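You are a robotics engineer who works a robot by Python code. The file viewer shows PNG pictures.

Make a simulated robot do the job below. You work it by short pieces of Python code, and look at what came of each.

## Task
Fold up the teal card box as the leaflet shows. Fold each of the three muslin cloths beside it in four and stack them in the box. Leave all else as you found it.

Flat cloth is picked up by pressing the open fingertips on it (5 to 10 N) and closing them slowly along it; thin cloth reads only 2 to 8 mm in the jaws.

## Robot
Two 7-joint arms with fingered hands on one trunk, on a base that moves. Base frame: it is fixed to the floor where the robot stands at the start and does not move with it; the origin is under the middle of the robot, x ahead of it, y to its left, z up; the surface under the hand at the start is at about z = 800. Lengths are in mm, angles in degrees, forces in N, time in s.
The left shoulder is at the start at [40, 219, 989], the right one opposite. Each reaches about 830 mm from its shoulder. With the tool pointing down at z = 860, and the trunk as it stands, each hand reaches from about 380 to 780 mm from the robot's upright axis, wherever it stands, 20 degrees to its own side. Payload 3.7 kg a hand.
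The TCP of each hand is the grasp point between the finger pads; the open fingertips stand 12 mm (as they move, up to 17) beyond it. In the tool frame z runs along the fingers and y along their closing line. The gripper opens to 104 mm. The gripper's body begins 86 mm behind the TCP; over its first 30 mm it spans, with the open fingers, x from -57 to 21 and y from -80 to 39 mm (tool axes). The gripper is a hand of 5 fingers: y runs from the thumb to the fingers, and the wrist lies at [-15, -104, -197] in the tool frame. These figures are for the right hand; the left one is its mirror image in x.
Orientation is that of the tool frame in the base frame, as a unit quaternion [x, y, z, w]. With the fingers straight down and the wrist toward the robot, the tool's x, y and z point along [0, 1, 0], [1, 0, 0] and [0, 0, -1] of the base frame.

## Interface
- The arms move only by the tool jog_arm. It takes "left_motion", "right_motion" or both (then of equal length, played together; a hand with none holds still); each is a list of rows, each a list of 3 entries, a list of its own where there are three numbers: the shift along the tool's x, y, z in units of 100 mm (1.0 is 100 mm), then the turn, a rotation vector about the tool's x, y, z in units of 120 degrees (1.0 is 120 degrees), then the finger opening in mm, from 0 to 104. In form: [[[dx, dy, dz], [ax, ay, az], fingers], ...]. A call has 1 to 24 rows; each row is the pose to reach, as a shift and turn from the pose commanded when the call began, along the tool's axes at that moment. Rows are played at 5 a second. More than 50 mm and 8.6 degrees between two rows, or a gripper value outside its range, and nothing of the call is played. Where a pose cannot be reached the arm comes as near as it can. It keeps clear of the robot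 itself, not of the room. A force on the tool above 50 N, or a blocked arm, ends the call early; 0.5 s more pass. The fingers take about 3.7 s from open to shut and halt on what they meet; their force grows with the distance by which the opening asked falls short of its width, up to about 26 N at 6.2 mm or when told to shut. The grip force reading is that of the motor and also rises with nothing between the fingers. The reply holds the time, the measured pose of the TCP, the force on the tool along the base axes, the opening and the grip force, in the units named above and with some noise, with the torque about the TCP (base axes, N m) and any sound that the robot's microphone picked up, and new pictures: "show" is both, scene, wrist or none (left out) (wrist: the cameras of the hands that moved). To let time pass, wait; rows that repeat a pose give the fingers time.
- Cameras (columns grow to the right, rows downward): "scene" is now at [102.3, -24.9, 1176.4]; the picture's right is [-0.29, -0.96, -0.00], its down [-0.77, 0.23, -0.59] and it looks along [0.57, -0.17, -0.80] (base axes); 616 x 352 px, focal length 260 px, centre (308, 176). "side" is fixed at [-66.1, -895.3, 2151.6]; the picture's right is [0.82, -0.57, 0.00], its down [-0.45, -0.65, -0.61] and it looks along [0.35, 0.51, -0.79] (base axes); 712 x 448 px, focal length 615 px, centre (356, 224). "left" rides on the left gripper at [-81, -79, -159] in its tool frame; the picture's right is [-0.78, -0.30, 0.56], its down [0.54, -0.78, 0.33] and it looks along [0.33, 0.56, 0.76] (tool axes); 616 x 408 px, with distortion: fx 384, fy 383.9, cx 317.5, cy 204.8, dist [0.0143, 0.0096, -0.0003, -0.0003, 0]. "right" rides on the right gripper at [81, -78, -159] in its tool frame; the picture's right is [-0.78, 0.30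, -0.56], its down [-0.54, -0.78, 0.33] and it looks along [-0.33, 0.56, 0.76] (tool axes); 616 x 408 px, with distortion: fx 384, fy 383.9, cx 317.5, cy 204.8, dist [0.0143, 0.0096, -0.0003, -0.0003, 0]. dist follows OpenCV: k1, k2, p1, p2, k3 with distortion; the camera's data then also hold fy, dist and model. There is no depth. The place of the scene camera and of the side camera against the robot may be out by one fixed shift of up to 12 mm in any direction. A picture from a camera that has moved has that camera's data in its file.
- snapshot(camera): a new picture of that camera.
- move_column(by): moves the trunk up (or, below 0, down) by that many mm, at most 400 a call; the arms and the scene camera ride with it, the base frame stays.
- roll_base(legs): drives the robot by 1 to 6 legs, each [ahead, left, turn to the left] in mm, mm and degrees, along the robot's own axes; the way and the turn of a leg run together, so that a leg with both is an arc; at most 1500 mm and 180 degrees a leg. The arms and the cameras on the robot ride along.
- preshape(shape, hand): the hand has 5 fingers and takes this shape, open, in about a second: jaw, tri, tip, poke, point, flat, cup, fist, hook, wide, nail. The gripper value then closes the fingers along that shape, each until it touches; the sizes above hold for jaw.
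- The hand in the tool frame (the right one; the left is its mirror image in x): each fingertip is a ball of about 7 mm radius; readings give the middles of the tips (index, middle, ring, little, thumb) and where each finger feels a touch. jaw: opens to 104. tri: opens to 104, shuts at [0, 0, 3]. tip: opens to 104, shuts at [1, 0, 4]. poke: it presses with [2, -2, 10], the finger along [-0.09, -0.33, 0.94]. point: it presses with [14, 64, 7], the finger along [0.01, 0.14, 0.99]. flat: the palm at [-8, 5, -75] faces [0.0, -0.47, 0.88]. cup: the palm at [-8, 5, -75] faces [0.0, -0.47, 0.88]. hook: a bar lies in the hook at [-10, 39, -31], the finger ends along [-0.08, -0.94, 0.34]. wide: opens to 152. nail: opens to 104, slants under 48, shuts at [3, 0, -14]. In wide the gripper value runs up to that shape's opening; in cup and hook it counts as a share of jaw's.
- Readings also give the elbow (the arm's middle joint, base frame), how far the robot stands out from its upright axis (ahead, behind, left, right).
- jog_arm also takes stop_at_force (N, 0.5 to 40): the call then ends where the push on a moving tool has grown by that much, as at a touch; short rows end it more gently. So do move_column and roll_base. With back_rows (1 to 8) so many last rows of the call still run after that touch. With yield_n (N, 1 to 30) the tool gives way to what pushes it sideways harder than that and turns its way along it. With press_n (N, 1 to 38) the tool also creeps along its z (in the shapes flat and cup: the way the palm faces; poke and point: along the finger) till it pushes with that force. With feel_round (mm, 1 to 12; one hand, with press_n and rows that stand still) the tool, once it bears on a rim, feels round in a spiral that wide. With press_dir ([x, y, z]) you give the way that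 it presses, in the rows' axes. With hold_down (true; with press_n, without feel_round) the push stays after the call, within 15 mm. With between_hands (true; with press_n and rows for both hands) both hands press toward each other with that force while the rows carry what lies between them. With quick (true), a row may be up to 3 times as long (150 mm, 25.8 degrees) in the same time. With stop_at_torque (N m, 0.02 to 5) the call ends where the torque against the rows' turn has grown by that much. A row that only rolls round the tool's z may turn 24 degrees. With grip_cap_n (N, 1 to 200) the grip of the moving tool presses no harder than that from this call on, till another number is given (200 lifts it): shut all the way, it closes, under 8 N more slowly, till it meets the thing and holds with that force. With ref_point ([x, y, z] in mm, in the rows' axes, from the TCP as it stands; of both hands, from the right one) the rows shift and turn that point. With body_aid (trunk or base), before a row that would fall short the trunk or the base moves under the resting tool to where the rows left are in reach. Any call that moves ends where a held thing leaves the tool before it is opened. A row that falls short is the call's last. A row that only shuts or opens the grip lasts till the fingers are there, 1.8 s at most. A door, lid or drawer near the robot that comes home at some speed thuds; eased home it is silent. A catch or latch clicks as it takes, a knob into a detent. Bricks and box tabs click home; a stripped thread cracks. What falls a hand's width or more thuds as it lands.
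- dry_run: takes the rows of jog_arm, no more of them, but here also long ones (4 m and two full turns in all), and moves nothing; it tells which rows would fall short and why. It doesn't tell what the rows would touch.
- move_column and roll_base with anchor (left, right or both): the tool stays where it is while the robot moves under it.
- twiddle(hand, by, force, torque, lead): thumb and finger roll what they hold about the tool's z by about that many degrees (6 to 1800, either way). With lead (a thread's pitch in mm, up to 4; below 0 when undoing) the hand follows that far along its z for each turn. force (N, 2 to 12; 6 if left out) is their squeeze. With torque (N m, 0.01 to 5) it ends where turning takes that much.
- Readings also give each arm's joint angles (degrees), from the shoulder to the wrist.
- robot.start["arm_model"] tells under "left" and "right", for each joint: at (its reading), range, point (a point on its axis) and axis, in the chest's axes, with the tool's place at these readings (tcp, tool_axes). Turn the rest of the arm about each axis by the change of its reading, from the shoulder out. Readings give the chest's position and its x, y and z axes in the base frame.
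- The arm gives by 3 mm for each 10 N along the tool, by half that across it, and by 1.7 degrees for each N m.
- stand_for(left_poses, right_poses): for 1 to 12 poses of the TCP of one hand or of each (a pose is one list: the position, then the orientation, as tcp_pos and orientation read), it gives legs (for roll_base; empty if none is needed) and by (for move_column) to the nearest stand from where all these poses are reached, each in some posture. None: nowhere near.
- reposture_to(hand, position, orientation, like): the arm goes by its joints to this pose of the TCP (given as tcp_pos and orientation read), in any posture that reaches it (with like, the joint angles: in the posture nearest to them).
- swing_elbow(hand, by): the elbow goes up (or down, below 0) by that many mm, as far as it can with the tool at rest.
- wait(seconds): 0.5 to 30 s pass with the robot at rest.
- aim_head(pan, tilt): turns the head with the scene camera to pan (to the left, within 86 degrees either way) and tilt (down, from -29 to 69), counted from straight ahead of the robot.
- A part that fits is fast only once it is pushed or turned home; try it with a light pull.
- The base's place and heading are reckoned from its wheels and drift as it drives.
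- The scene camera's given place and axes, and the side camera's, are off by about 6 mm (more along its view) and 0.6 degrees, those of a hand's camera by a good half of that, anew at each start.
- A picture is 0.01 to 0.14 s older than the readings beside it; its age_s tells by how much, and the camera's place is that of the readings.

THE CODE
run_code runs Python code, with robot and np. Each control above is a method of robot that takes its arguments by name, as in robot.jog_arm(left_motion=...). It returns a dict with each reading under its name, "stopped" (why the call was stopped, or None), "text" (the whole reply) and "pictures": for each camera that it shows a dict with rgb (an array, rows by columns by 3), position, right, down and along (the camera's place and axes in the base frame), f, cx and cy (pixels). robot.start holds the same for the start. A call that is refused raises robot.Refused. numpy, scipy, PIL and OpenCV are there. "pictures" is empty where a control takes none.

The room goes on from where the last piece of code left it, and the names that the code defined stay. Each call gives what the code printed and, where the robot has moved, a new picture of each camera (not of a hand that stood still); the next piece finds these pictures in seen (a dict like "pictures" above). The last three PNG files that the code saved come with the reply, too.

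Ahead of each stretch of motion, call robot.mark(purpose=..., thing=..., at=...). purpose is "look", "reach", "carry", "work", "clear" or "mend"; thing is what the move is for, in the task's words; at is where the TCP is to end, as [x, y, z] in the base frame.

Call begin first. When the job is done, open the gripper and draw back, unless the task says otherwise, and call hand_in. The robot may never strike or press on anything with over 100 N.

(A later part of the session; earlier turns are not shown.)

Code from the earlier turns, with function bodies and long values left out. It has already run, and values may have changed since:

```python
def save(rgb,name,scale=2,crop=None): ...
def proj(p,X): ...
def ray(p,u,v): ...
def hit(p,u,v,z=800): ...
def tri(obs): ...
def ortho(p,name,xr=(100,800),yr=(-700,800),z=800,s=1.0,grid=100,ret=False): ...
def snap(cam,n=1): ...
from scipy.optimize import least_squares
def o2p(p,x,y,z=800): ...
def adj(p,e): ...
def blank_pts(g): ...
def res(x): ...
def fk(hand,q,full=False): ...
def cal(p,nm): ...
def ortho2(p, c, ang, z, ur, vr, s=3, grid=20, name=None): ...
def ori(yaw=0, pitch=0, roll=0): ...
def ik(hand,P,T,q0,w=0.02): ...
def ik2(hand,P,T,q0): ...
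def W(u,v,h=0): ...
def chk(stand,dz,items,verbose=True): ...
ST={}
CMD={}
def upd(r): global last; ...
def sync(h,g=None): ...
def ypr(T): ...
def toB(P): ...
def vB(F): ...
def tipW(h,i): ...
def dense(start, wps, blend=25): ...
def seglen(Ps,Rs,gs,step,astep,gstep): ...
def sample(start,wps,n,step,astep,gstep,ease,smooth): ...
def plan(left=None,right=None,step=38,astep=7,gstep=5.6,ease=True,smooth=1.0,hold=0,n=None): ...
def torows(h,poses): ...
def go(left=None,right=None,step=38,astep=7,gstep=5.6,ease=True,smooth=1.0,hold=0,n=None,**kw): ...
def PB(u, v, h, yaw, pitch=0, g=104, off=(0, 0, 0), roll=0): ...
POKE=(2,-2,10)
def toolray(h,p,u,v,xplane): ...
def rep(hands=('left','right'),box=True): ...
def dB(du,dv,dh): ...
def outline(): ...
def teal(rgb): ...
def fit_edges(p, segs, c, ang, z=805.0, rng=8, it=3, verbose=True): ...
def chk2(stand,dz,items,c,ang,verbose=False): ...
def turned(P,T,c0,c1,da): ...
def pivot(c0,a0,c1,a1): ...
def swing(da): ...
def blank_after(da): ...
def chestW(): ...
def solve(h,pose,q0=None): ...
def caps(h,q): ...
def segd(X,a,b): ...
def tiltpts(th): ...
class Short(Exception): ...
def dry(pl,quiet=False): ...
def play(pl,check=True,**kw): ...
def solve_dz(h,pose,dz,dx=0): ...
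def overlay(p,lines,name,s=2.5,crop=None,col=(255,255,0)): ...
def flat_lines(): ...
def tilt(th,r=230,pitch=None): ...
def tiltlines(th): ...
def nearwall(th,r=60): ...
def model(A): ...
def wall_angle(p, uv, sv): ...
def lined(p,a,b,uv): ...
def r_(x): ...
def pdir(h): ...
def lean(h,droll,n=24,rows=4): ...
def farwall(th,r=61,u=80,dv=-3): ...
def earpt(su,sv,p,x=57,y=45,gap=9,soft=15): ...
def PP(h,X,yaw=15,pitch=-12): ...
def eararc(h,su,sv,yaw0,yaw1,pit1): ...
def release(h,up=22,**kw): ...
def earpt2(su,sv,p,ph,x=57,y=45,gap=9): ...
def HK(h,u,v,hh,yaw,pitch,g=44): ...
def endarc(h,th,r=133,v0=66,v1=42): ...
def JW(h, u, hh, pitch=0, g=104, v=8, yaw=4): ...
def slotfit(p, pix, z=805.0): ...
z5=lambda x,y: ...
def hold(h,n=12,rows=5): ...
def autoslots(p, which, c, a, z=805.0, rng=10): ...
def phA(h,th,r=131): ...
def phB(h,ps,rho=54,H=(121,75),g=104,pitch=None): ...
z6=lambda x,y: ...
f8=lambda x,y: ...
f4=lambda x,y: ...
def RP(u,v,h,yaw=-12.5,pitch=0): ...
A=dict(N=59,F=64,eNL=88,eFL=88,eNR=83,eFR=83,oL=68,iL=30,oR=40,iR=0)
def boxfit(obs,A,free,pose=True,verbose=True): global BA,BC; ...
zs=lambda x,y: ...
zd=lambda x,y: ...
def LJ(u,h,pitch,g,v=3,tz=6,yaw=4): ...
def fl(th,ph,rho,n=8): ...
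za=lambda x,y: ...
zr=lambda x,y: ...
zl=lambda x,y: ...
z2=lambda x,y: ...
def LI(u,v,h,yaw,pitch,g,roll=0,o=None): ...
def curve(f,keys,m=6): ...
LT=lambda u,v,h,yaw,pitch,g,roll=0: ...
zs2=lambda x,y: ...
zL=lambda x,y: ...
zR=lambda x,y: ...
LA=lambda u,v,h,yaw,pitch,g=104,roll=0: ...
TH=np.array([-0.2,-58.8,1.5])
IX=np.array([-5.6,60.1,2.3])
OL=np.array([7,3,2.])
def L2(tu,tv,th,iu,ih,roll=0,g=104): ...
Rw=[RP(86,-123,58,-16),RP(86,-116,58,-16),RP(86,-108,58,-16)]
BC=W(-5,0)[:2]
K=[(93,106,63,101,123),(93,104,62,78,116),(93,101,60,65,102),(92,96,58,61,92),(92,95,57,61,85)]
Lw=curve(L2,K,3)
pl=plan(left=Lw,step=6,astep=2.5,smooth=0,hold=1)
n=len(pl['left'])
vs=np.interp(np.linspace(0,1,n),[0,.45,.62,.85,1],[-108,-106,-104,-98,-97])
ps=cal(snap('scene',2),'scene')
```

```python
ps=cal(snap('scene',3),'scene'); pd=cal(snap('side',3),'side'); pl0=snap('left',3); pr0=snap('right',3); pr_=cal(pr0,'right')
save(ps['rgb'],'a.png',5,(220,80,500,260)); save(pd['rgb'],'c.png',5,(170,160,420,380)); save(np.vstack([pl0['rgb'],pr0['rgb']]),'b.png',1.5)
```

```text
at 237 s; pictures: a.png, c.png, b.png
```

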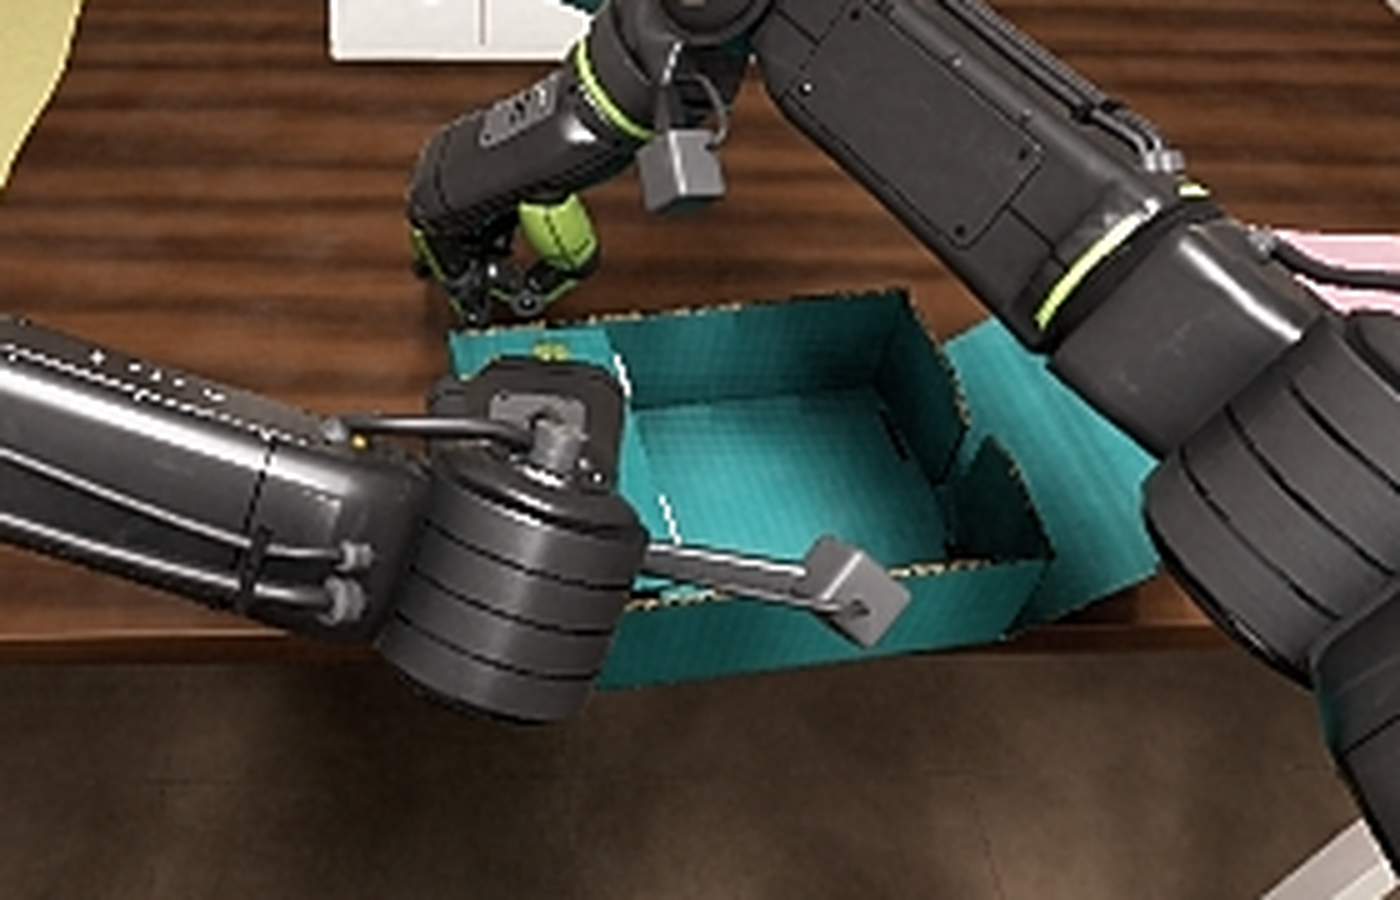

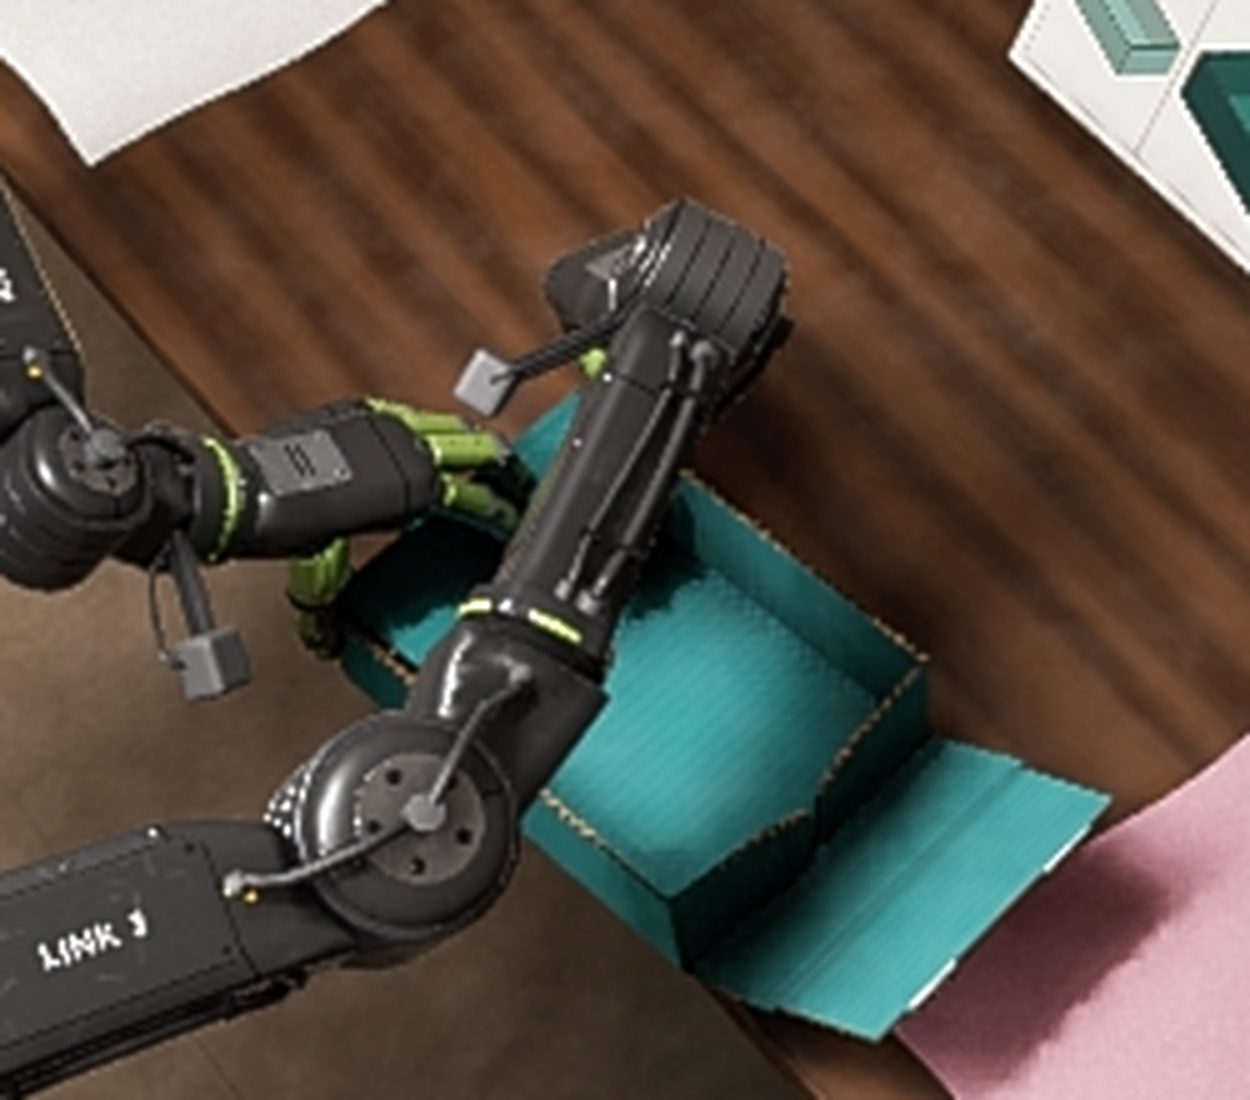

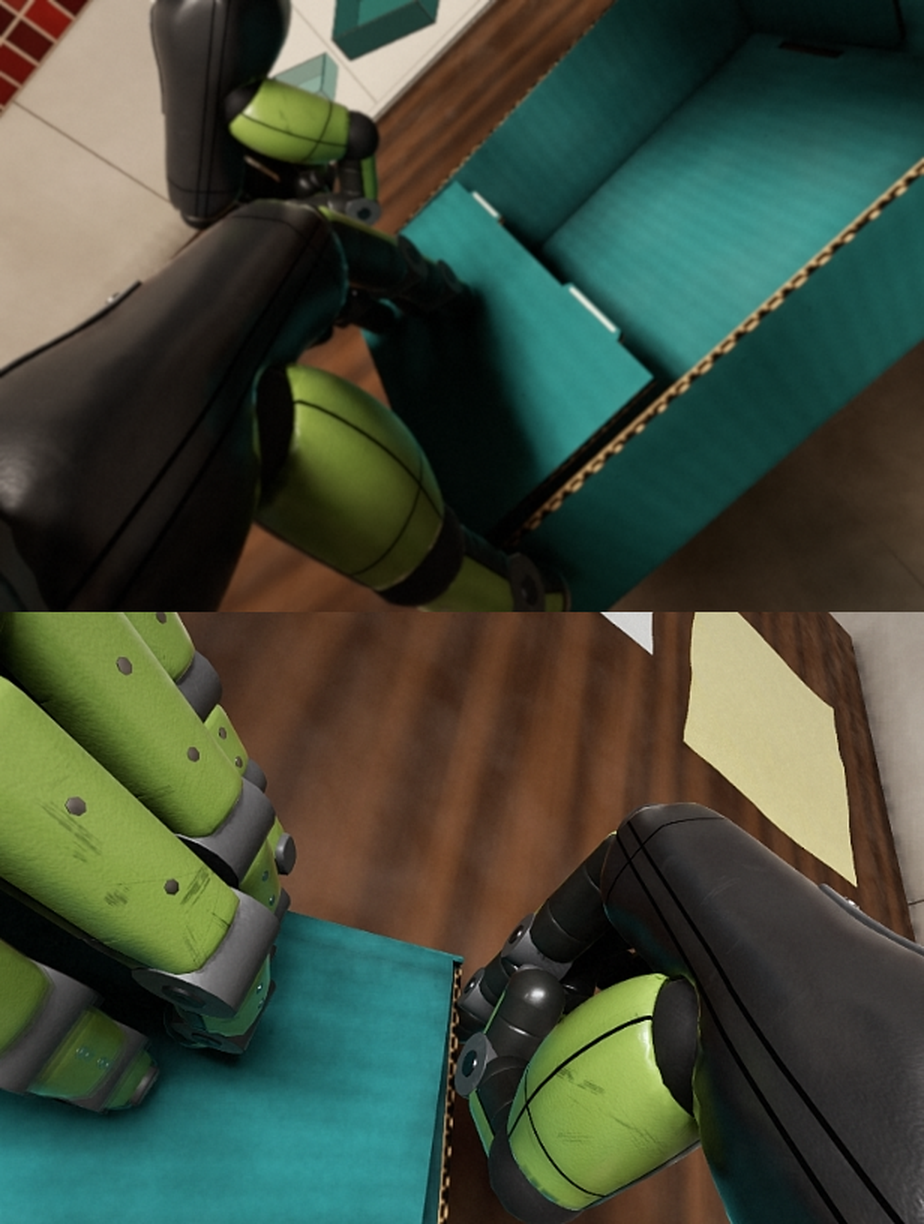

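```python
A.update(oL=90,iL=98,N=90,F=90); BC=BC+np.array([5,-8.])
obs=[(ps,zs2(893,434),'s-1-1','c'),(ps,zs2(906,291),'F',2),(pd,zd(926,659),'F',2),(ps,zs2(452,333),'F',1),(pd,zd(672,901),'N',2),(ps,zs2(1052,557),'N',2),(ps,zs2(877,384),'F',3),(pd,zd(680,963),'N',3),
 (ps,zs2(603,328),'iL',2),(pr_,zR(457,963),'F',1),(pd,zd(1112,798),'iR',2),(pd,zd(878,1042),'iR',1),(pd,zd(336,606),'N',1)]
boxfit(obs,A,['N','F','iL','oR'])
L=list(model(A).values())+[[tipW('left',i)] for i in (0,1,4)]
overlay(pl0,L,'a.png',2); overlay(ps,L,'c.png',5,(220,80,500,260))
print(toB(tipW('left',0)),toB(tipW('left',1)),toB(tipW('left',4)),toB(tipW('right',0)), ST['left']['tips'])
for u in(120,0,-120): p=W(u,0); print('edge v',p[0]-(186-.098*p[1]))
```

```text
BC [ 263.  -144.4] BA 103.52 {'N': 88.4, 'F': 89.9, 'iL': 94.1, 'oR': 34.3} res [1.2 3.5 1.8 2.9 2.2 5.5 2.2 2.5 2.1 1.3 0.8 0.7 8.2]
[68.6 -4.9 77.7] [ 82.7 -17.4  81.3] [102.5  94.2  56.1] [104.7 -93.4  62.4] [[ -6.1  50.1   5. ]
 [ 10.9  58.9   3.5]
 [ 27.7  60.1   0.7]
 [ 43.   57.1 -19.3]
 [ -0.9 -56.6   0.8]]
edge v 46.25777468323304
edge v 62.86779666848656
edge v 79.47781865374009
at 237 s; pictures: a.png, c.png
```

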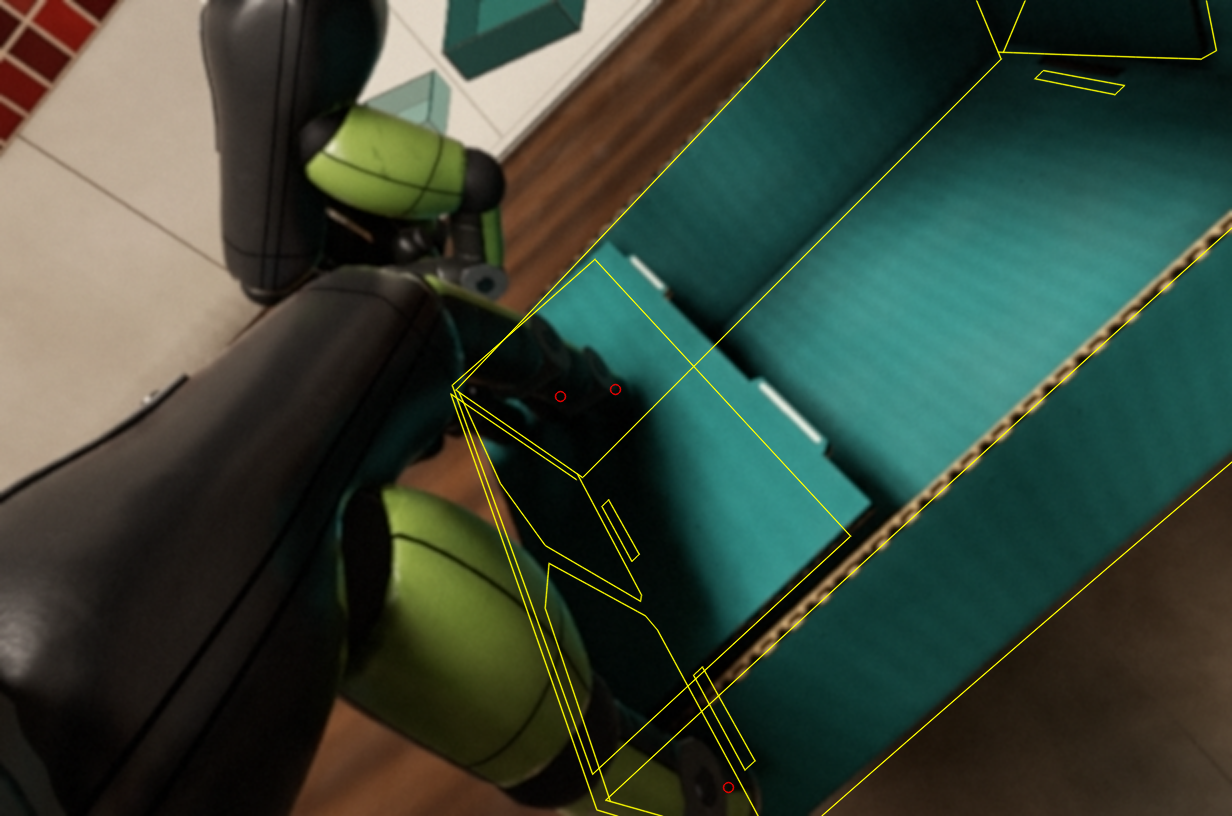

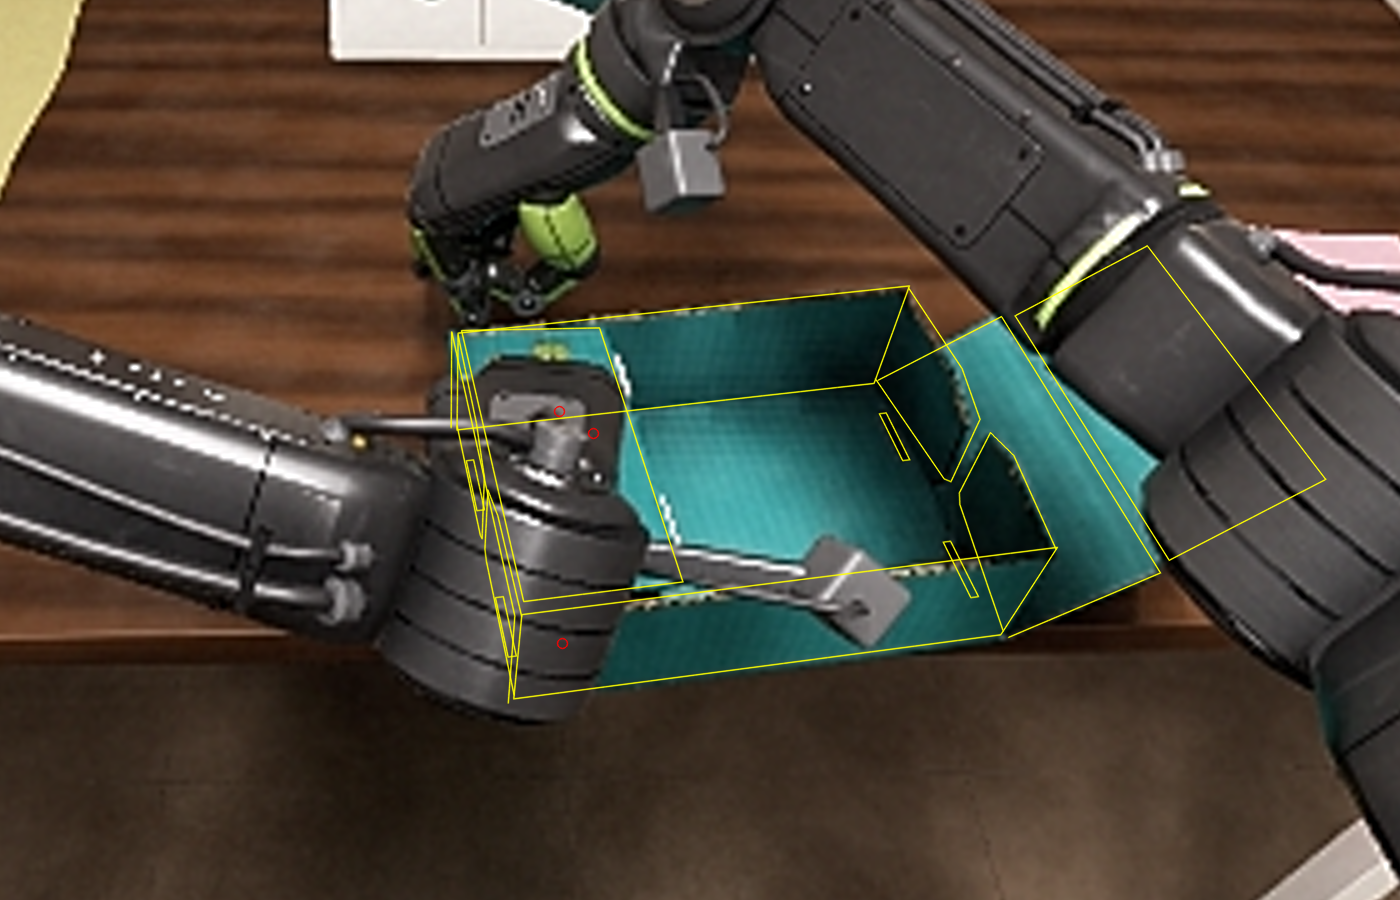

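```python
BC=np.array([262.3,-143.2]); BA=103.0
def LK(u,v,h,yaw,pitch,g,iy): return PB(u,v,h,yaw,pitch,g,(-6.2,iy,4.5))
y0=ypr(CMD['left'][1])[0]-BA; X0=toB(CMD['left'][0]+CMD['left'][1]@np.array([-6.2,50,4.5])); print(y0,X0,ypr(CMD['left'][1]))
K=[(*X0,y0,14,104,50),(X0[0]-2,X0[1]+4,X0[2]-1,y0,8,104,50),(64,0,75,y0-4,-7,100,50),(60,3,73,-140,-9,80,46),(57,5,72,-176,-6,60,37)]
Lw=curve(LK,K,4)
pl=plan(left=Lw,astep=6,gstep=4,smooth=0); n=len(pl['left'])
r0=plan(right=[RP(97,-112,62,-19),RP(20,-120,110,-19),RP(-60,-70,125,-19)],n=n-2)['right']; pl['right']=r0+[r0[-1]]*2
for a,b in zip(pl['left'],pl['right']): print(toB(a[0]+a[1]@np.array([0,-7.5-a[2]/2,2])),toB(a[0]+a[1]@np.array([-6.2,min(50,7+a[2]/2),4.5])),toB(b[0]+b[1]@np.array(POKE)))
print(dry(pl))
```

```text
-105.57904128059937 [67.6 -3.6 78.4] [-2.6 14.  -0. ]
[101.5 101.2  60.3] [66.5 -1.2 77.8] [  98.1 -101.1   58.3]
[102.  103.   70.3] [65.3  0.3 76.9] [  89.3 -108.    64.6]
[103.9 101.2  80.1] [64.7  0.2 76. ] [  77.6 -111.3   72.2]
[105.4  98.4  89.7] [64.   0.  75.1] [  66.2 -115.    79.7]
[112.6  92.1  90.6] [62.9 -0.2 74.6] [  52.9 -116.6   88. ]
[119.4  84.8  90.5] [61.7 -0.2 74.1] [  39.6 -116.6   95.5]
[125.2  77.   90.4] [60.4 -0.1 73.6] [  26.2 -114.9  101.9]
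[130.   68.7  90.3] [59.3  0.4 73.1] [  12.9 -111.4  107.3]
[133.5  60.1  90.2] [59.2  1.9 72.9] [  -0.4 -106.1  111.6]
[135.9  51.1  89.1] [58.8  2.7 72.8] [-13.6 -99.  114.8]
[137.5  42.   87.8] [58.5  3.2 72.6] [-26.9 -90.7 117.3]
[137.8  33.   86.5] [58.1  3.7 72.5] [-40.1 -82.4 119.8]
[137.   24.2  85.2] [57.7  4.1 72.4] [-53.4 -74.1 122.3]
[135.4  15.7  84. ] [57.5  4.5 72.2] [-60.  -70.  123.5]
[132.6   7.8  82.8] [57.   4.9 72.1] [-60.  -70.  123.5]
[131.1   4.   82.3] [57.  5. 72.] [-60.  -70.  123.5]
dry: every row is in reach
True
at 239 s; pictures: scene, side
```

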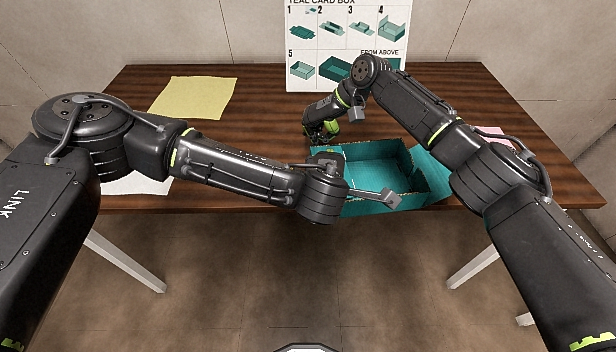

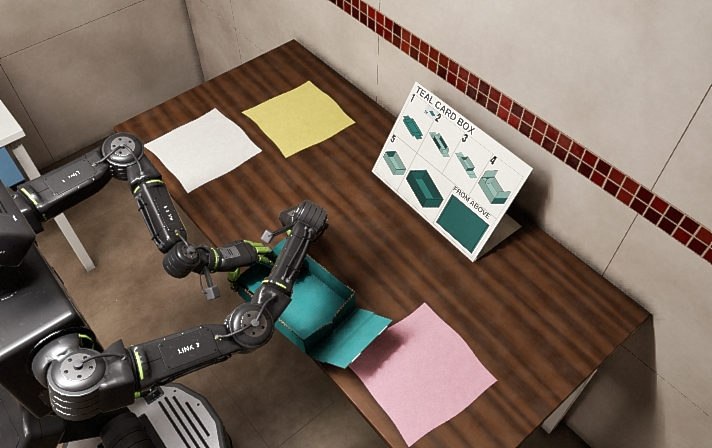

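```python
K=[(*X0,y0,14,104,50),(X0[0]-1,X0[1]+4,X0[2]-1,y0,8,104,50),(66,0,76,y0-4,-7,100,50),(65,3,75,-140,-9,78,45),(63,5,74,-176,-7,54,34)]
Lw=curve(LK,K,4)
pl=plan(left=Lw,astep=6,gstep=4,smooth=0); n=len(pl['left'])
r0=plan(right=[RP(97,-112,62,-19),RP(20,-120,110,-19),RP(-60,-70,125,-19)],n=n-2)['right']; pl['right']=r0+[r0[-1]]*2
robot.mark(purpose='reach',thing='teal card box: left end wall (to pinch it)',at=[float(x) for x in pl['left'][-1][0]])
play(pl); rep(); print(ST['left']['tips'])
ps=cal(snap('scene',2),'scene'); A.update(N=88,F=88,oL=90,iL=100)
overlay(ps,list(model(A).values()),'a.png',5,(220,80,500,260))
```

```text
t 242.4 | stopped:  | left_touch: [-, [12.0, 33.1, 11.0], -, -, -]
 L P[240.8 -49.  886.2] ypr[-72.7  -7.1  -0.1] g53.9 gf0.1 | box: idx[59.9  2.3 72.5] th[132.1   1.8  83.2] F[0.6 0.4 2.3]
 R P[ 346.  -183.1  938.9] ypr[84.4 -0.7 -0. ] g0.0 gf0.0 | box: idx[-55.7 -70.9 130.5] th[-58.2 -65.4 175.2] F[-0.4 -0.  -0.3]
[[ -5.3  37.2   4.2]
 [ 11.2  32.8   3.8]
 [ 26.2  34.1   0.6]
 [ 41.6  32.3 -10.4]
 [  0.6 -35.5   2.4]]
at 242 s; pictures: scene, right, left, side, a.png
```

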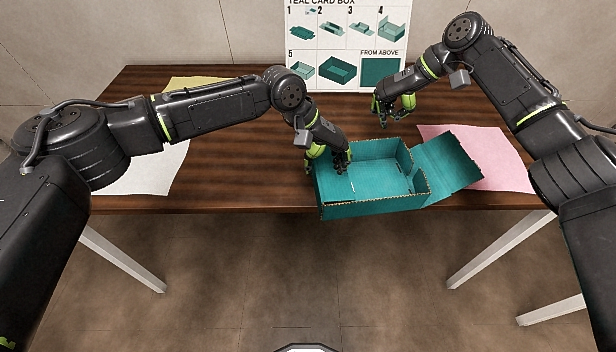

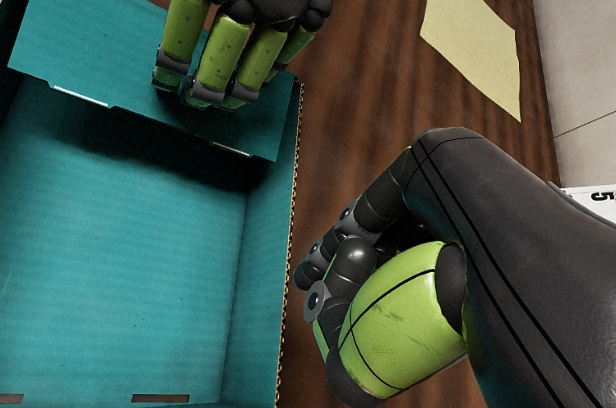

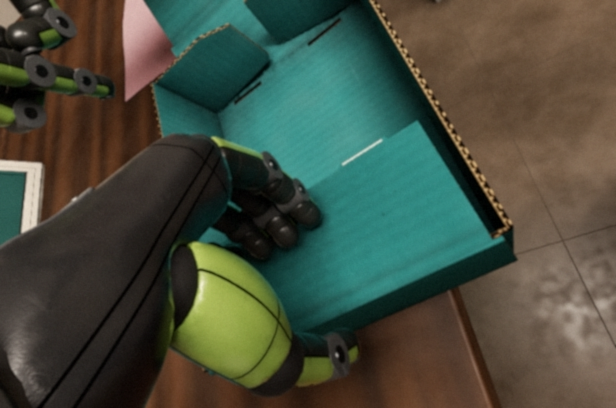

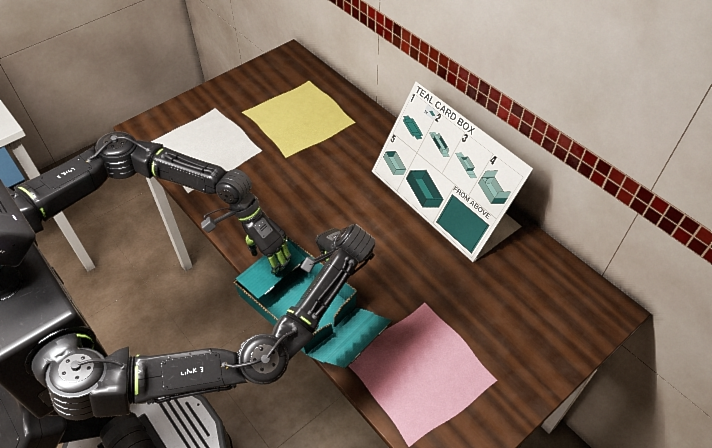

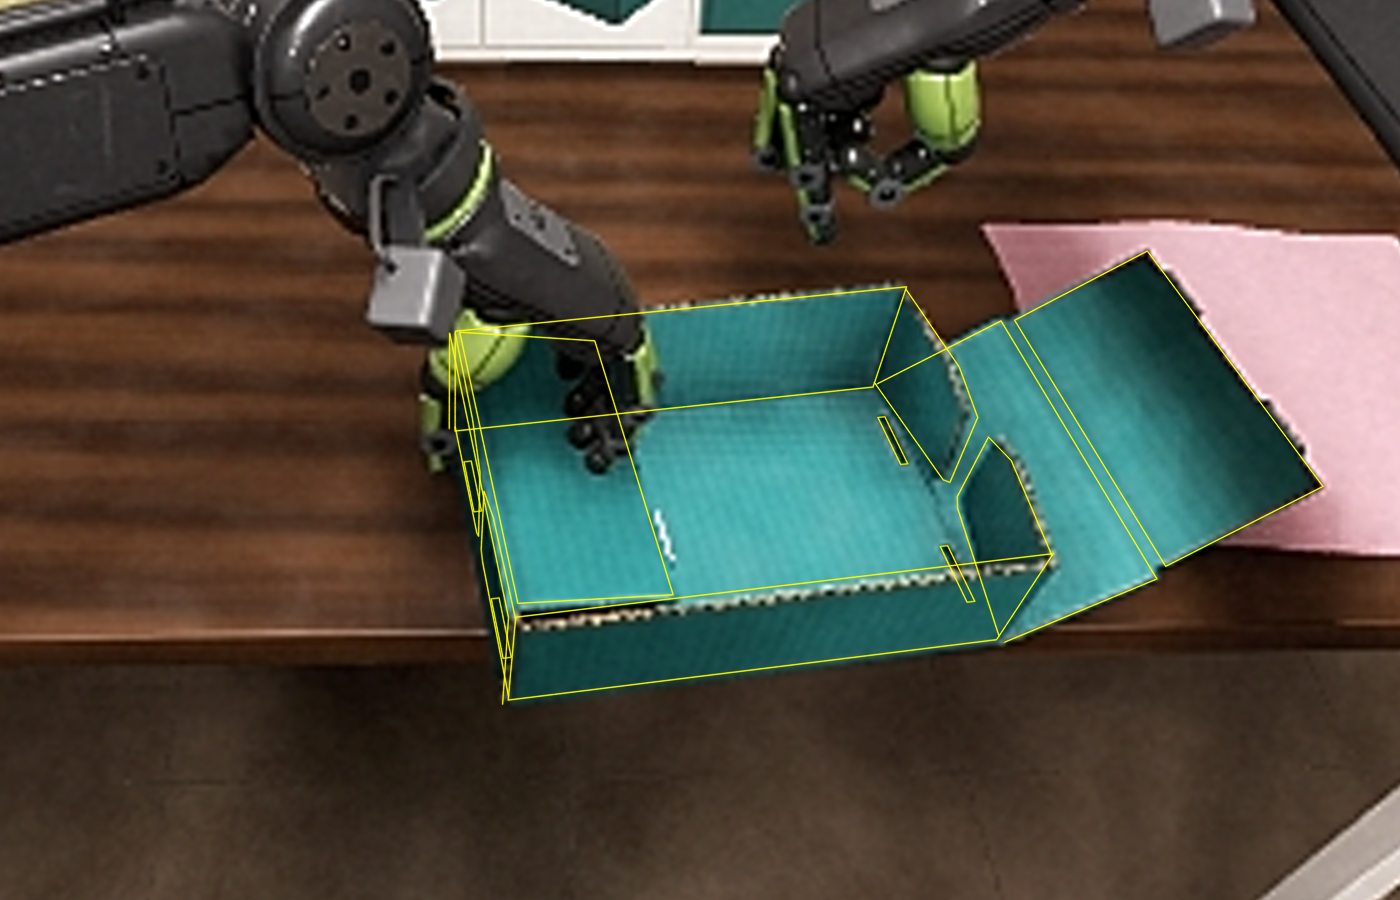

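```python
OL=np.array([4,3,1.])
def LF(ps_,rho,ut,pitch,yaw):
    u,h=fl(90,ps_,rho,8.5); g=max((ut-u)/np.cos(np.radians(pitch))-14.5,0)
    return PB(u-OL[0],5,h-OL[2],yaw,pitch,g,(-6.2,7+g/2,4.2))
K=[(103,51,138,-7,-176),(118,52,138,-2,-179),(135,53,136,0,-180),(155,53,135,0,-180),(171,53,134,0,-180)]
Lw=curve(LF,K,4)
for p in Lw[3::4]: print(toB(p[0])+OL,p[2],toB(p[0]+p[1]@np.array([-6.2,7+p[2]/2,4.2]))+OL)
robot.mark(purpose='work',thing='teal card box: left inner wall',at=[float(x) for x in Lw[-1][0]])
go(left=Lw,step=8,gstep=3.5,smooth=0,hold=2,grip_cap_n=16); rep(); print(ST['left']['tips'])
ps=cal(snap('scene',2),'scene'); A.update(iL=171)
overlay(ps,list(model(A).values()),'a.png',5,(220,80,500,260))
```

```text
[102.9   2.4  64.6] 55.0891787640233 [68.5  8.  59.2]
[105.    1.8  48. ] 47.0303442380404 [74.5  8.  43.8]
[111.    1.8  34.1] 32.96016010478817 [87.5  8.  29.9]
[117.2   1.8  26.7] 18.667881544589676 [100.8   8.   22.5]
!! left off by 9.4 [ 2.7 -3.9  8.1]
t 245.8 | stopped:  | left_mean force: [1.58, -4.12, 15.99] / left_touch: [[-5.5, 16.2, 4.5], [11.6, 15.9, 5.0], [28.2, 14.7, 1.9], -, [-0.7, -8.1, 1.1]] / right_mean force: [0.14, -0.48, -0.03]
 L P[240.7 -36.6 838.8] ypr[-76.9   0.7   0. ] g25.3 gf15.8 | box: idx[87.9  2.9 30.5] th[122.1  -2.4  31.9] F[-4.5 -0.5 16.1]
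 R P[ 345.7 -183.7  938.9] ypr[84.3 -0.6 -0.1] g0.0 gf0.0 | box: idx[-56.2 -70.5 130.5] th[-58.8 -64.9 175.2] F[-0.6  0.1  0.1]
[[ -5.9  20.8   3.5]
 [ 10.6  21.3   3. ]
 [ 27.6  20.3   1.2]
 [ 43.3  18.7 -12.2]
 [ -0.5 -13.4   1.7]]
at 246 s; pictures: scene, left, side, a.png
```

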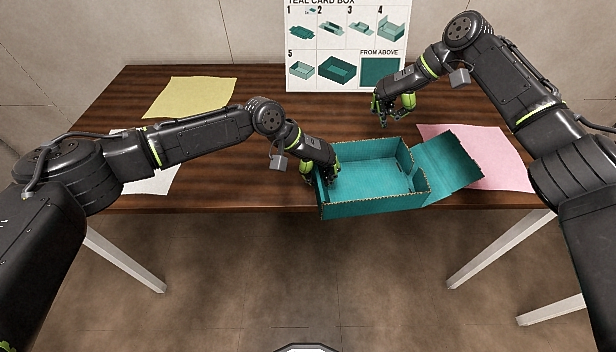

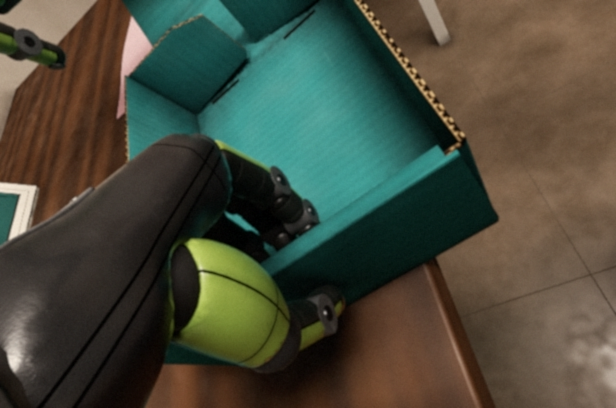

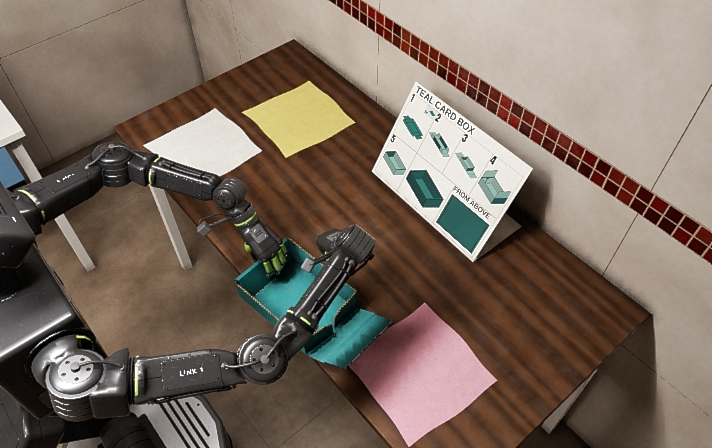

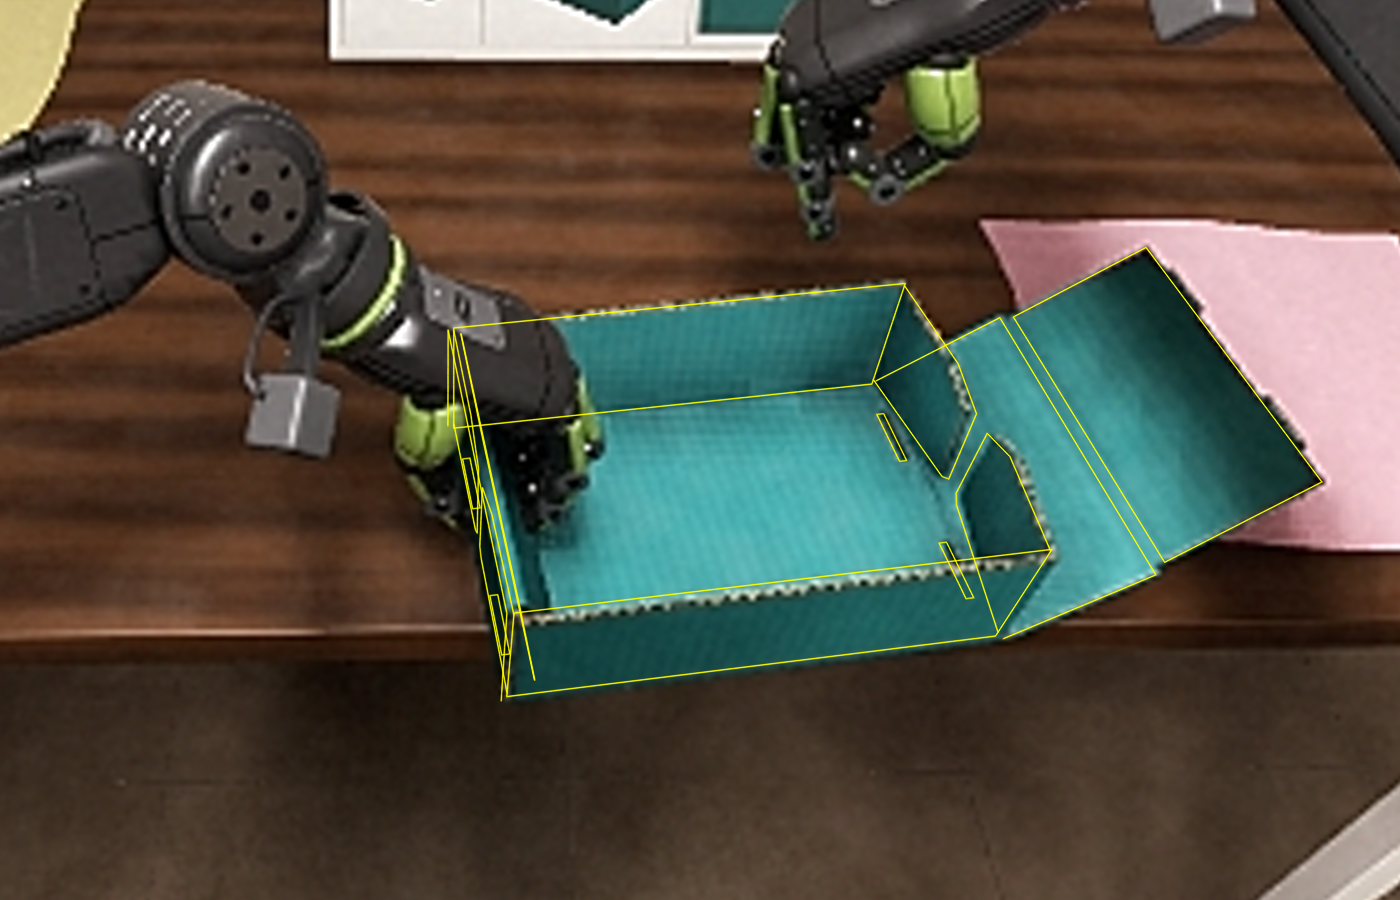

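```python
P,T,g=CMD['left']; Pm=ST['left']['P']; U_=W(1,0)-W(0,0)
P1=Pm+np.array([0,0,0.5])-U_*0
go(left=[(P1,T,16),(P1+U_*3,T,6),(P1+U_*4,T,0)],step=4,gstep=4,smooth=0,hold=3,grip_cap_n=20); rep(); print(ST['left']['tips'])
ps=cal(snap('scene',2),'scene'); A.update(iL=180)
overlay(ps,list(model(A).values()),'a.png',5,(220,80,500,260))
```

```text
t 248.1 | stopped:  | left_mean force: [0.54, -1.85, 4.31] / left_touch: [[-6.5, 15.1, 4.9], [10.9, 14.0, 3.2], [26.8, 13.3, 1.7], -, [-0.8, -8.5, 1.1]] / right_mean force: [0.08, -0.47, -0.03]
 L P[240.5 -33.9 840. ] ypr[-76.8  -0.   -0.3] g23.0 gf19.6 | box: idx[93.2  3.6 31.2] th[124.8  -2.8  33.3] F[-2.  -0.1  4.4]
 R P[ 346.1 -183.5  938.8] ypr[84.3 -0.6 -0. ] g0.0 gf0.1 | box: idx[-56.1 -70.9 130.4] th[-58.7 -65.4 175.1] F[-0.4  0.2  0. ]
[[ -7.   18.2   3.8]
 [ 11.3  19.4   2.7]
 [ 26.5  17.5   0.1]
 [ 42.3  16.2 -12.2]
 [ -0.5 -13.4   1.7]]
at 248 s; pictures: scene, side, a.png
```

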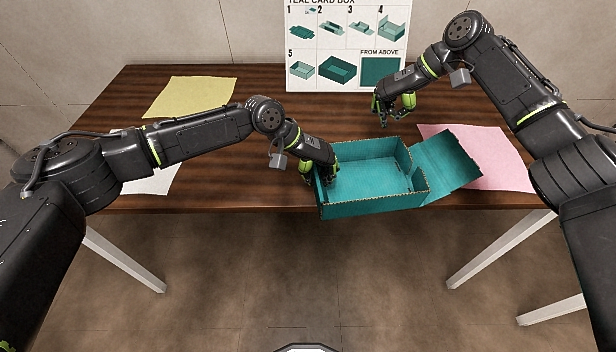

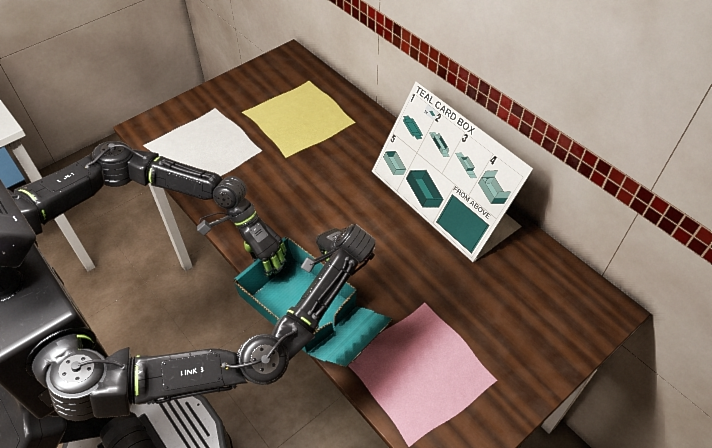

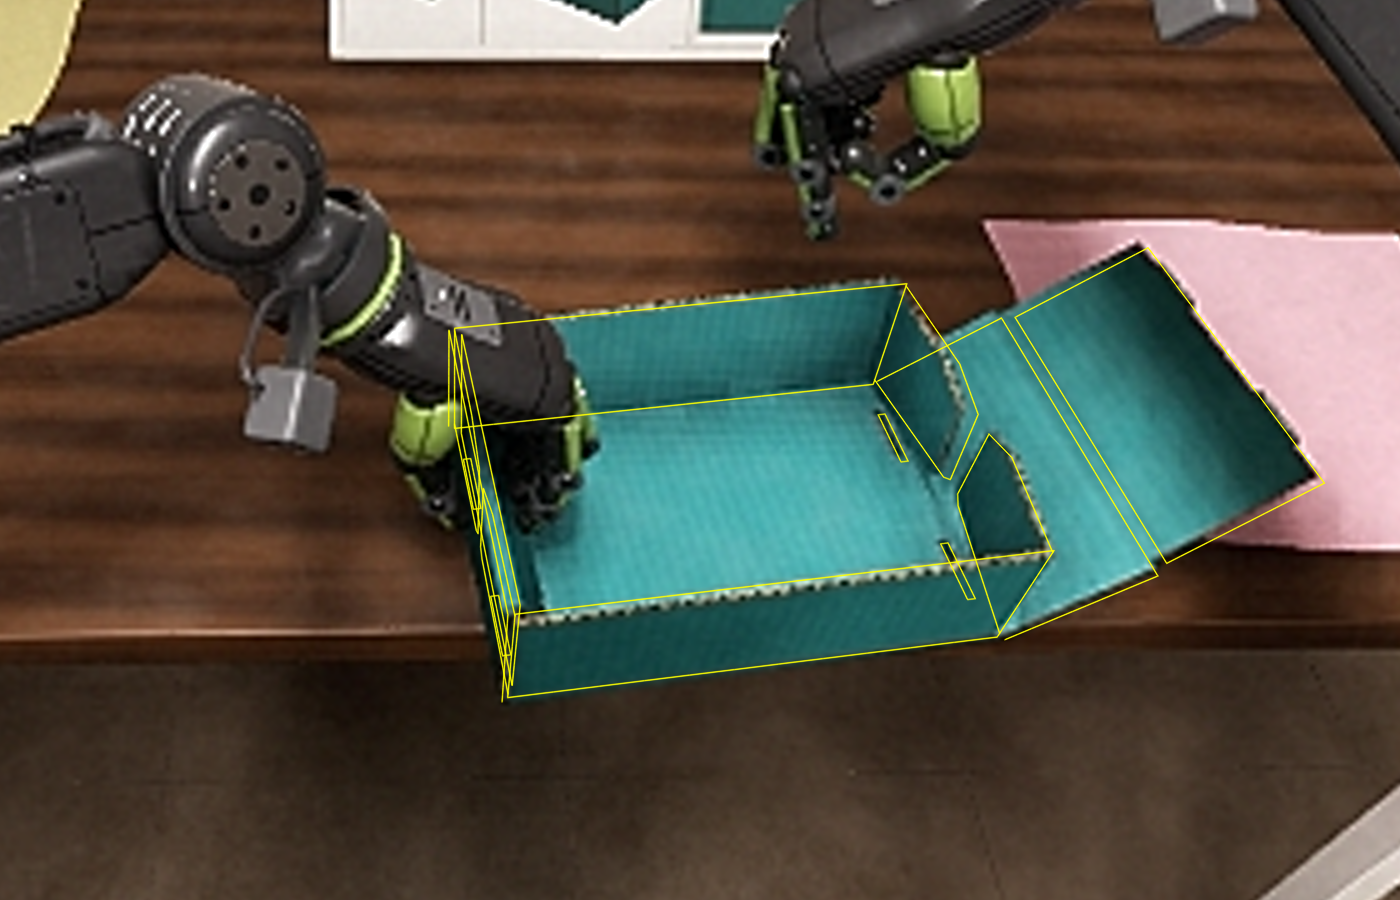

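```python
ps=cal(snap('scene',3),'scene'); pd=cal(snap('side',3),'side'); pl0=snap('left',3); pr0=snap('right',3); pr_=cal(pr0,'right')
save(pr0['rgb'],'a.png',4,(0,0,330,230)); save(pl0['rgb'],'b.png',3,(180,60,560,408)); save(ps['rgb'],'c.png',10,(295,135,355,228))
```

```text
at 248 s; pictures: a.png, b.png, c.png
```

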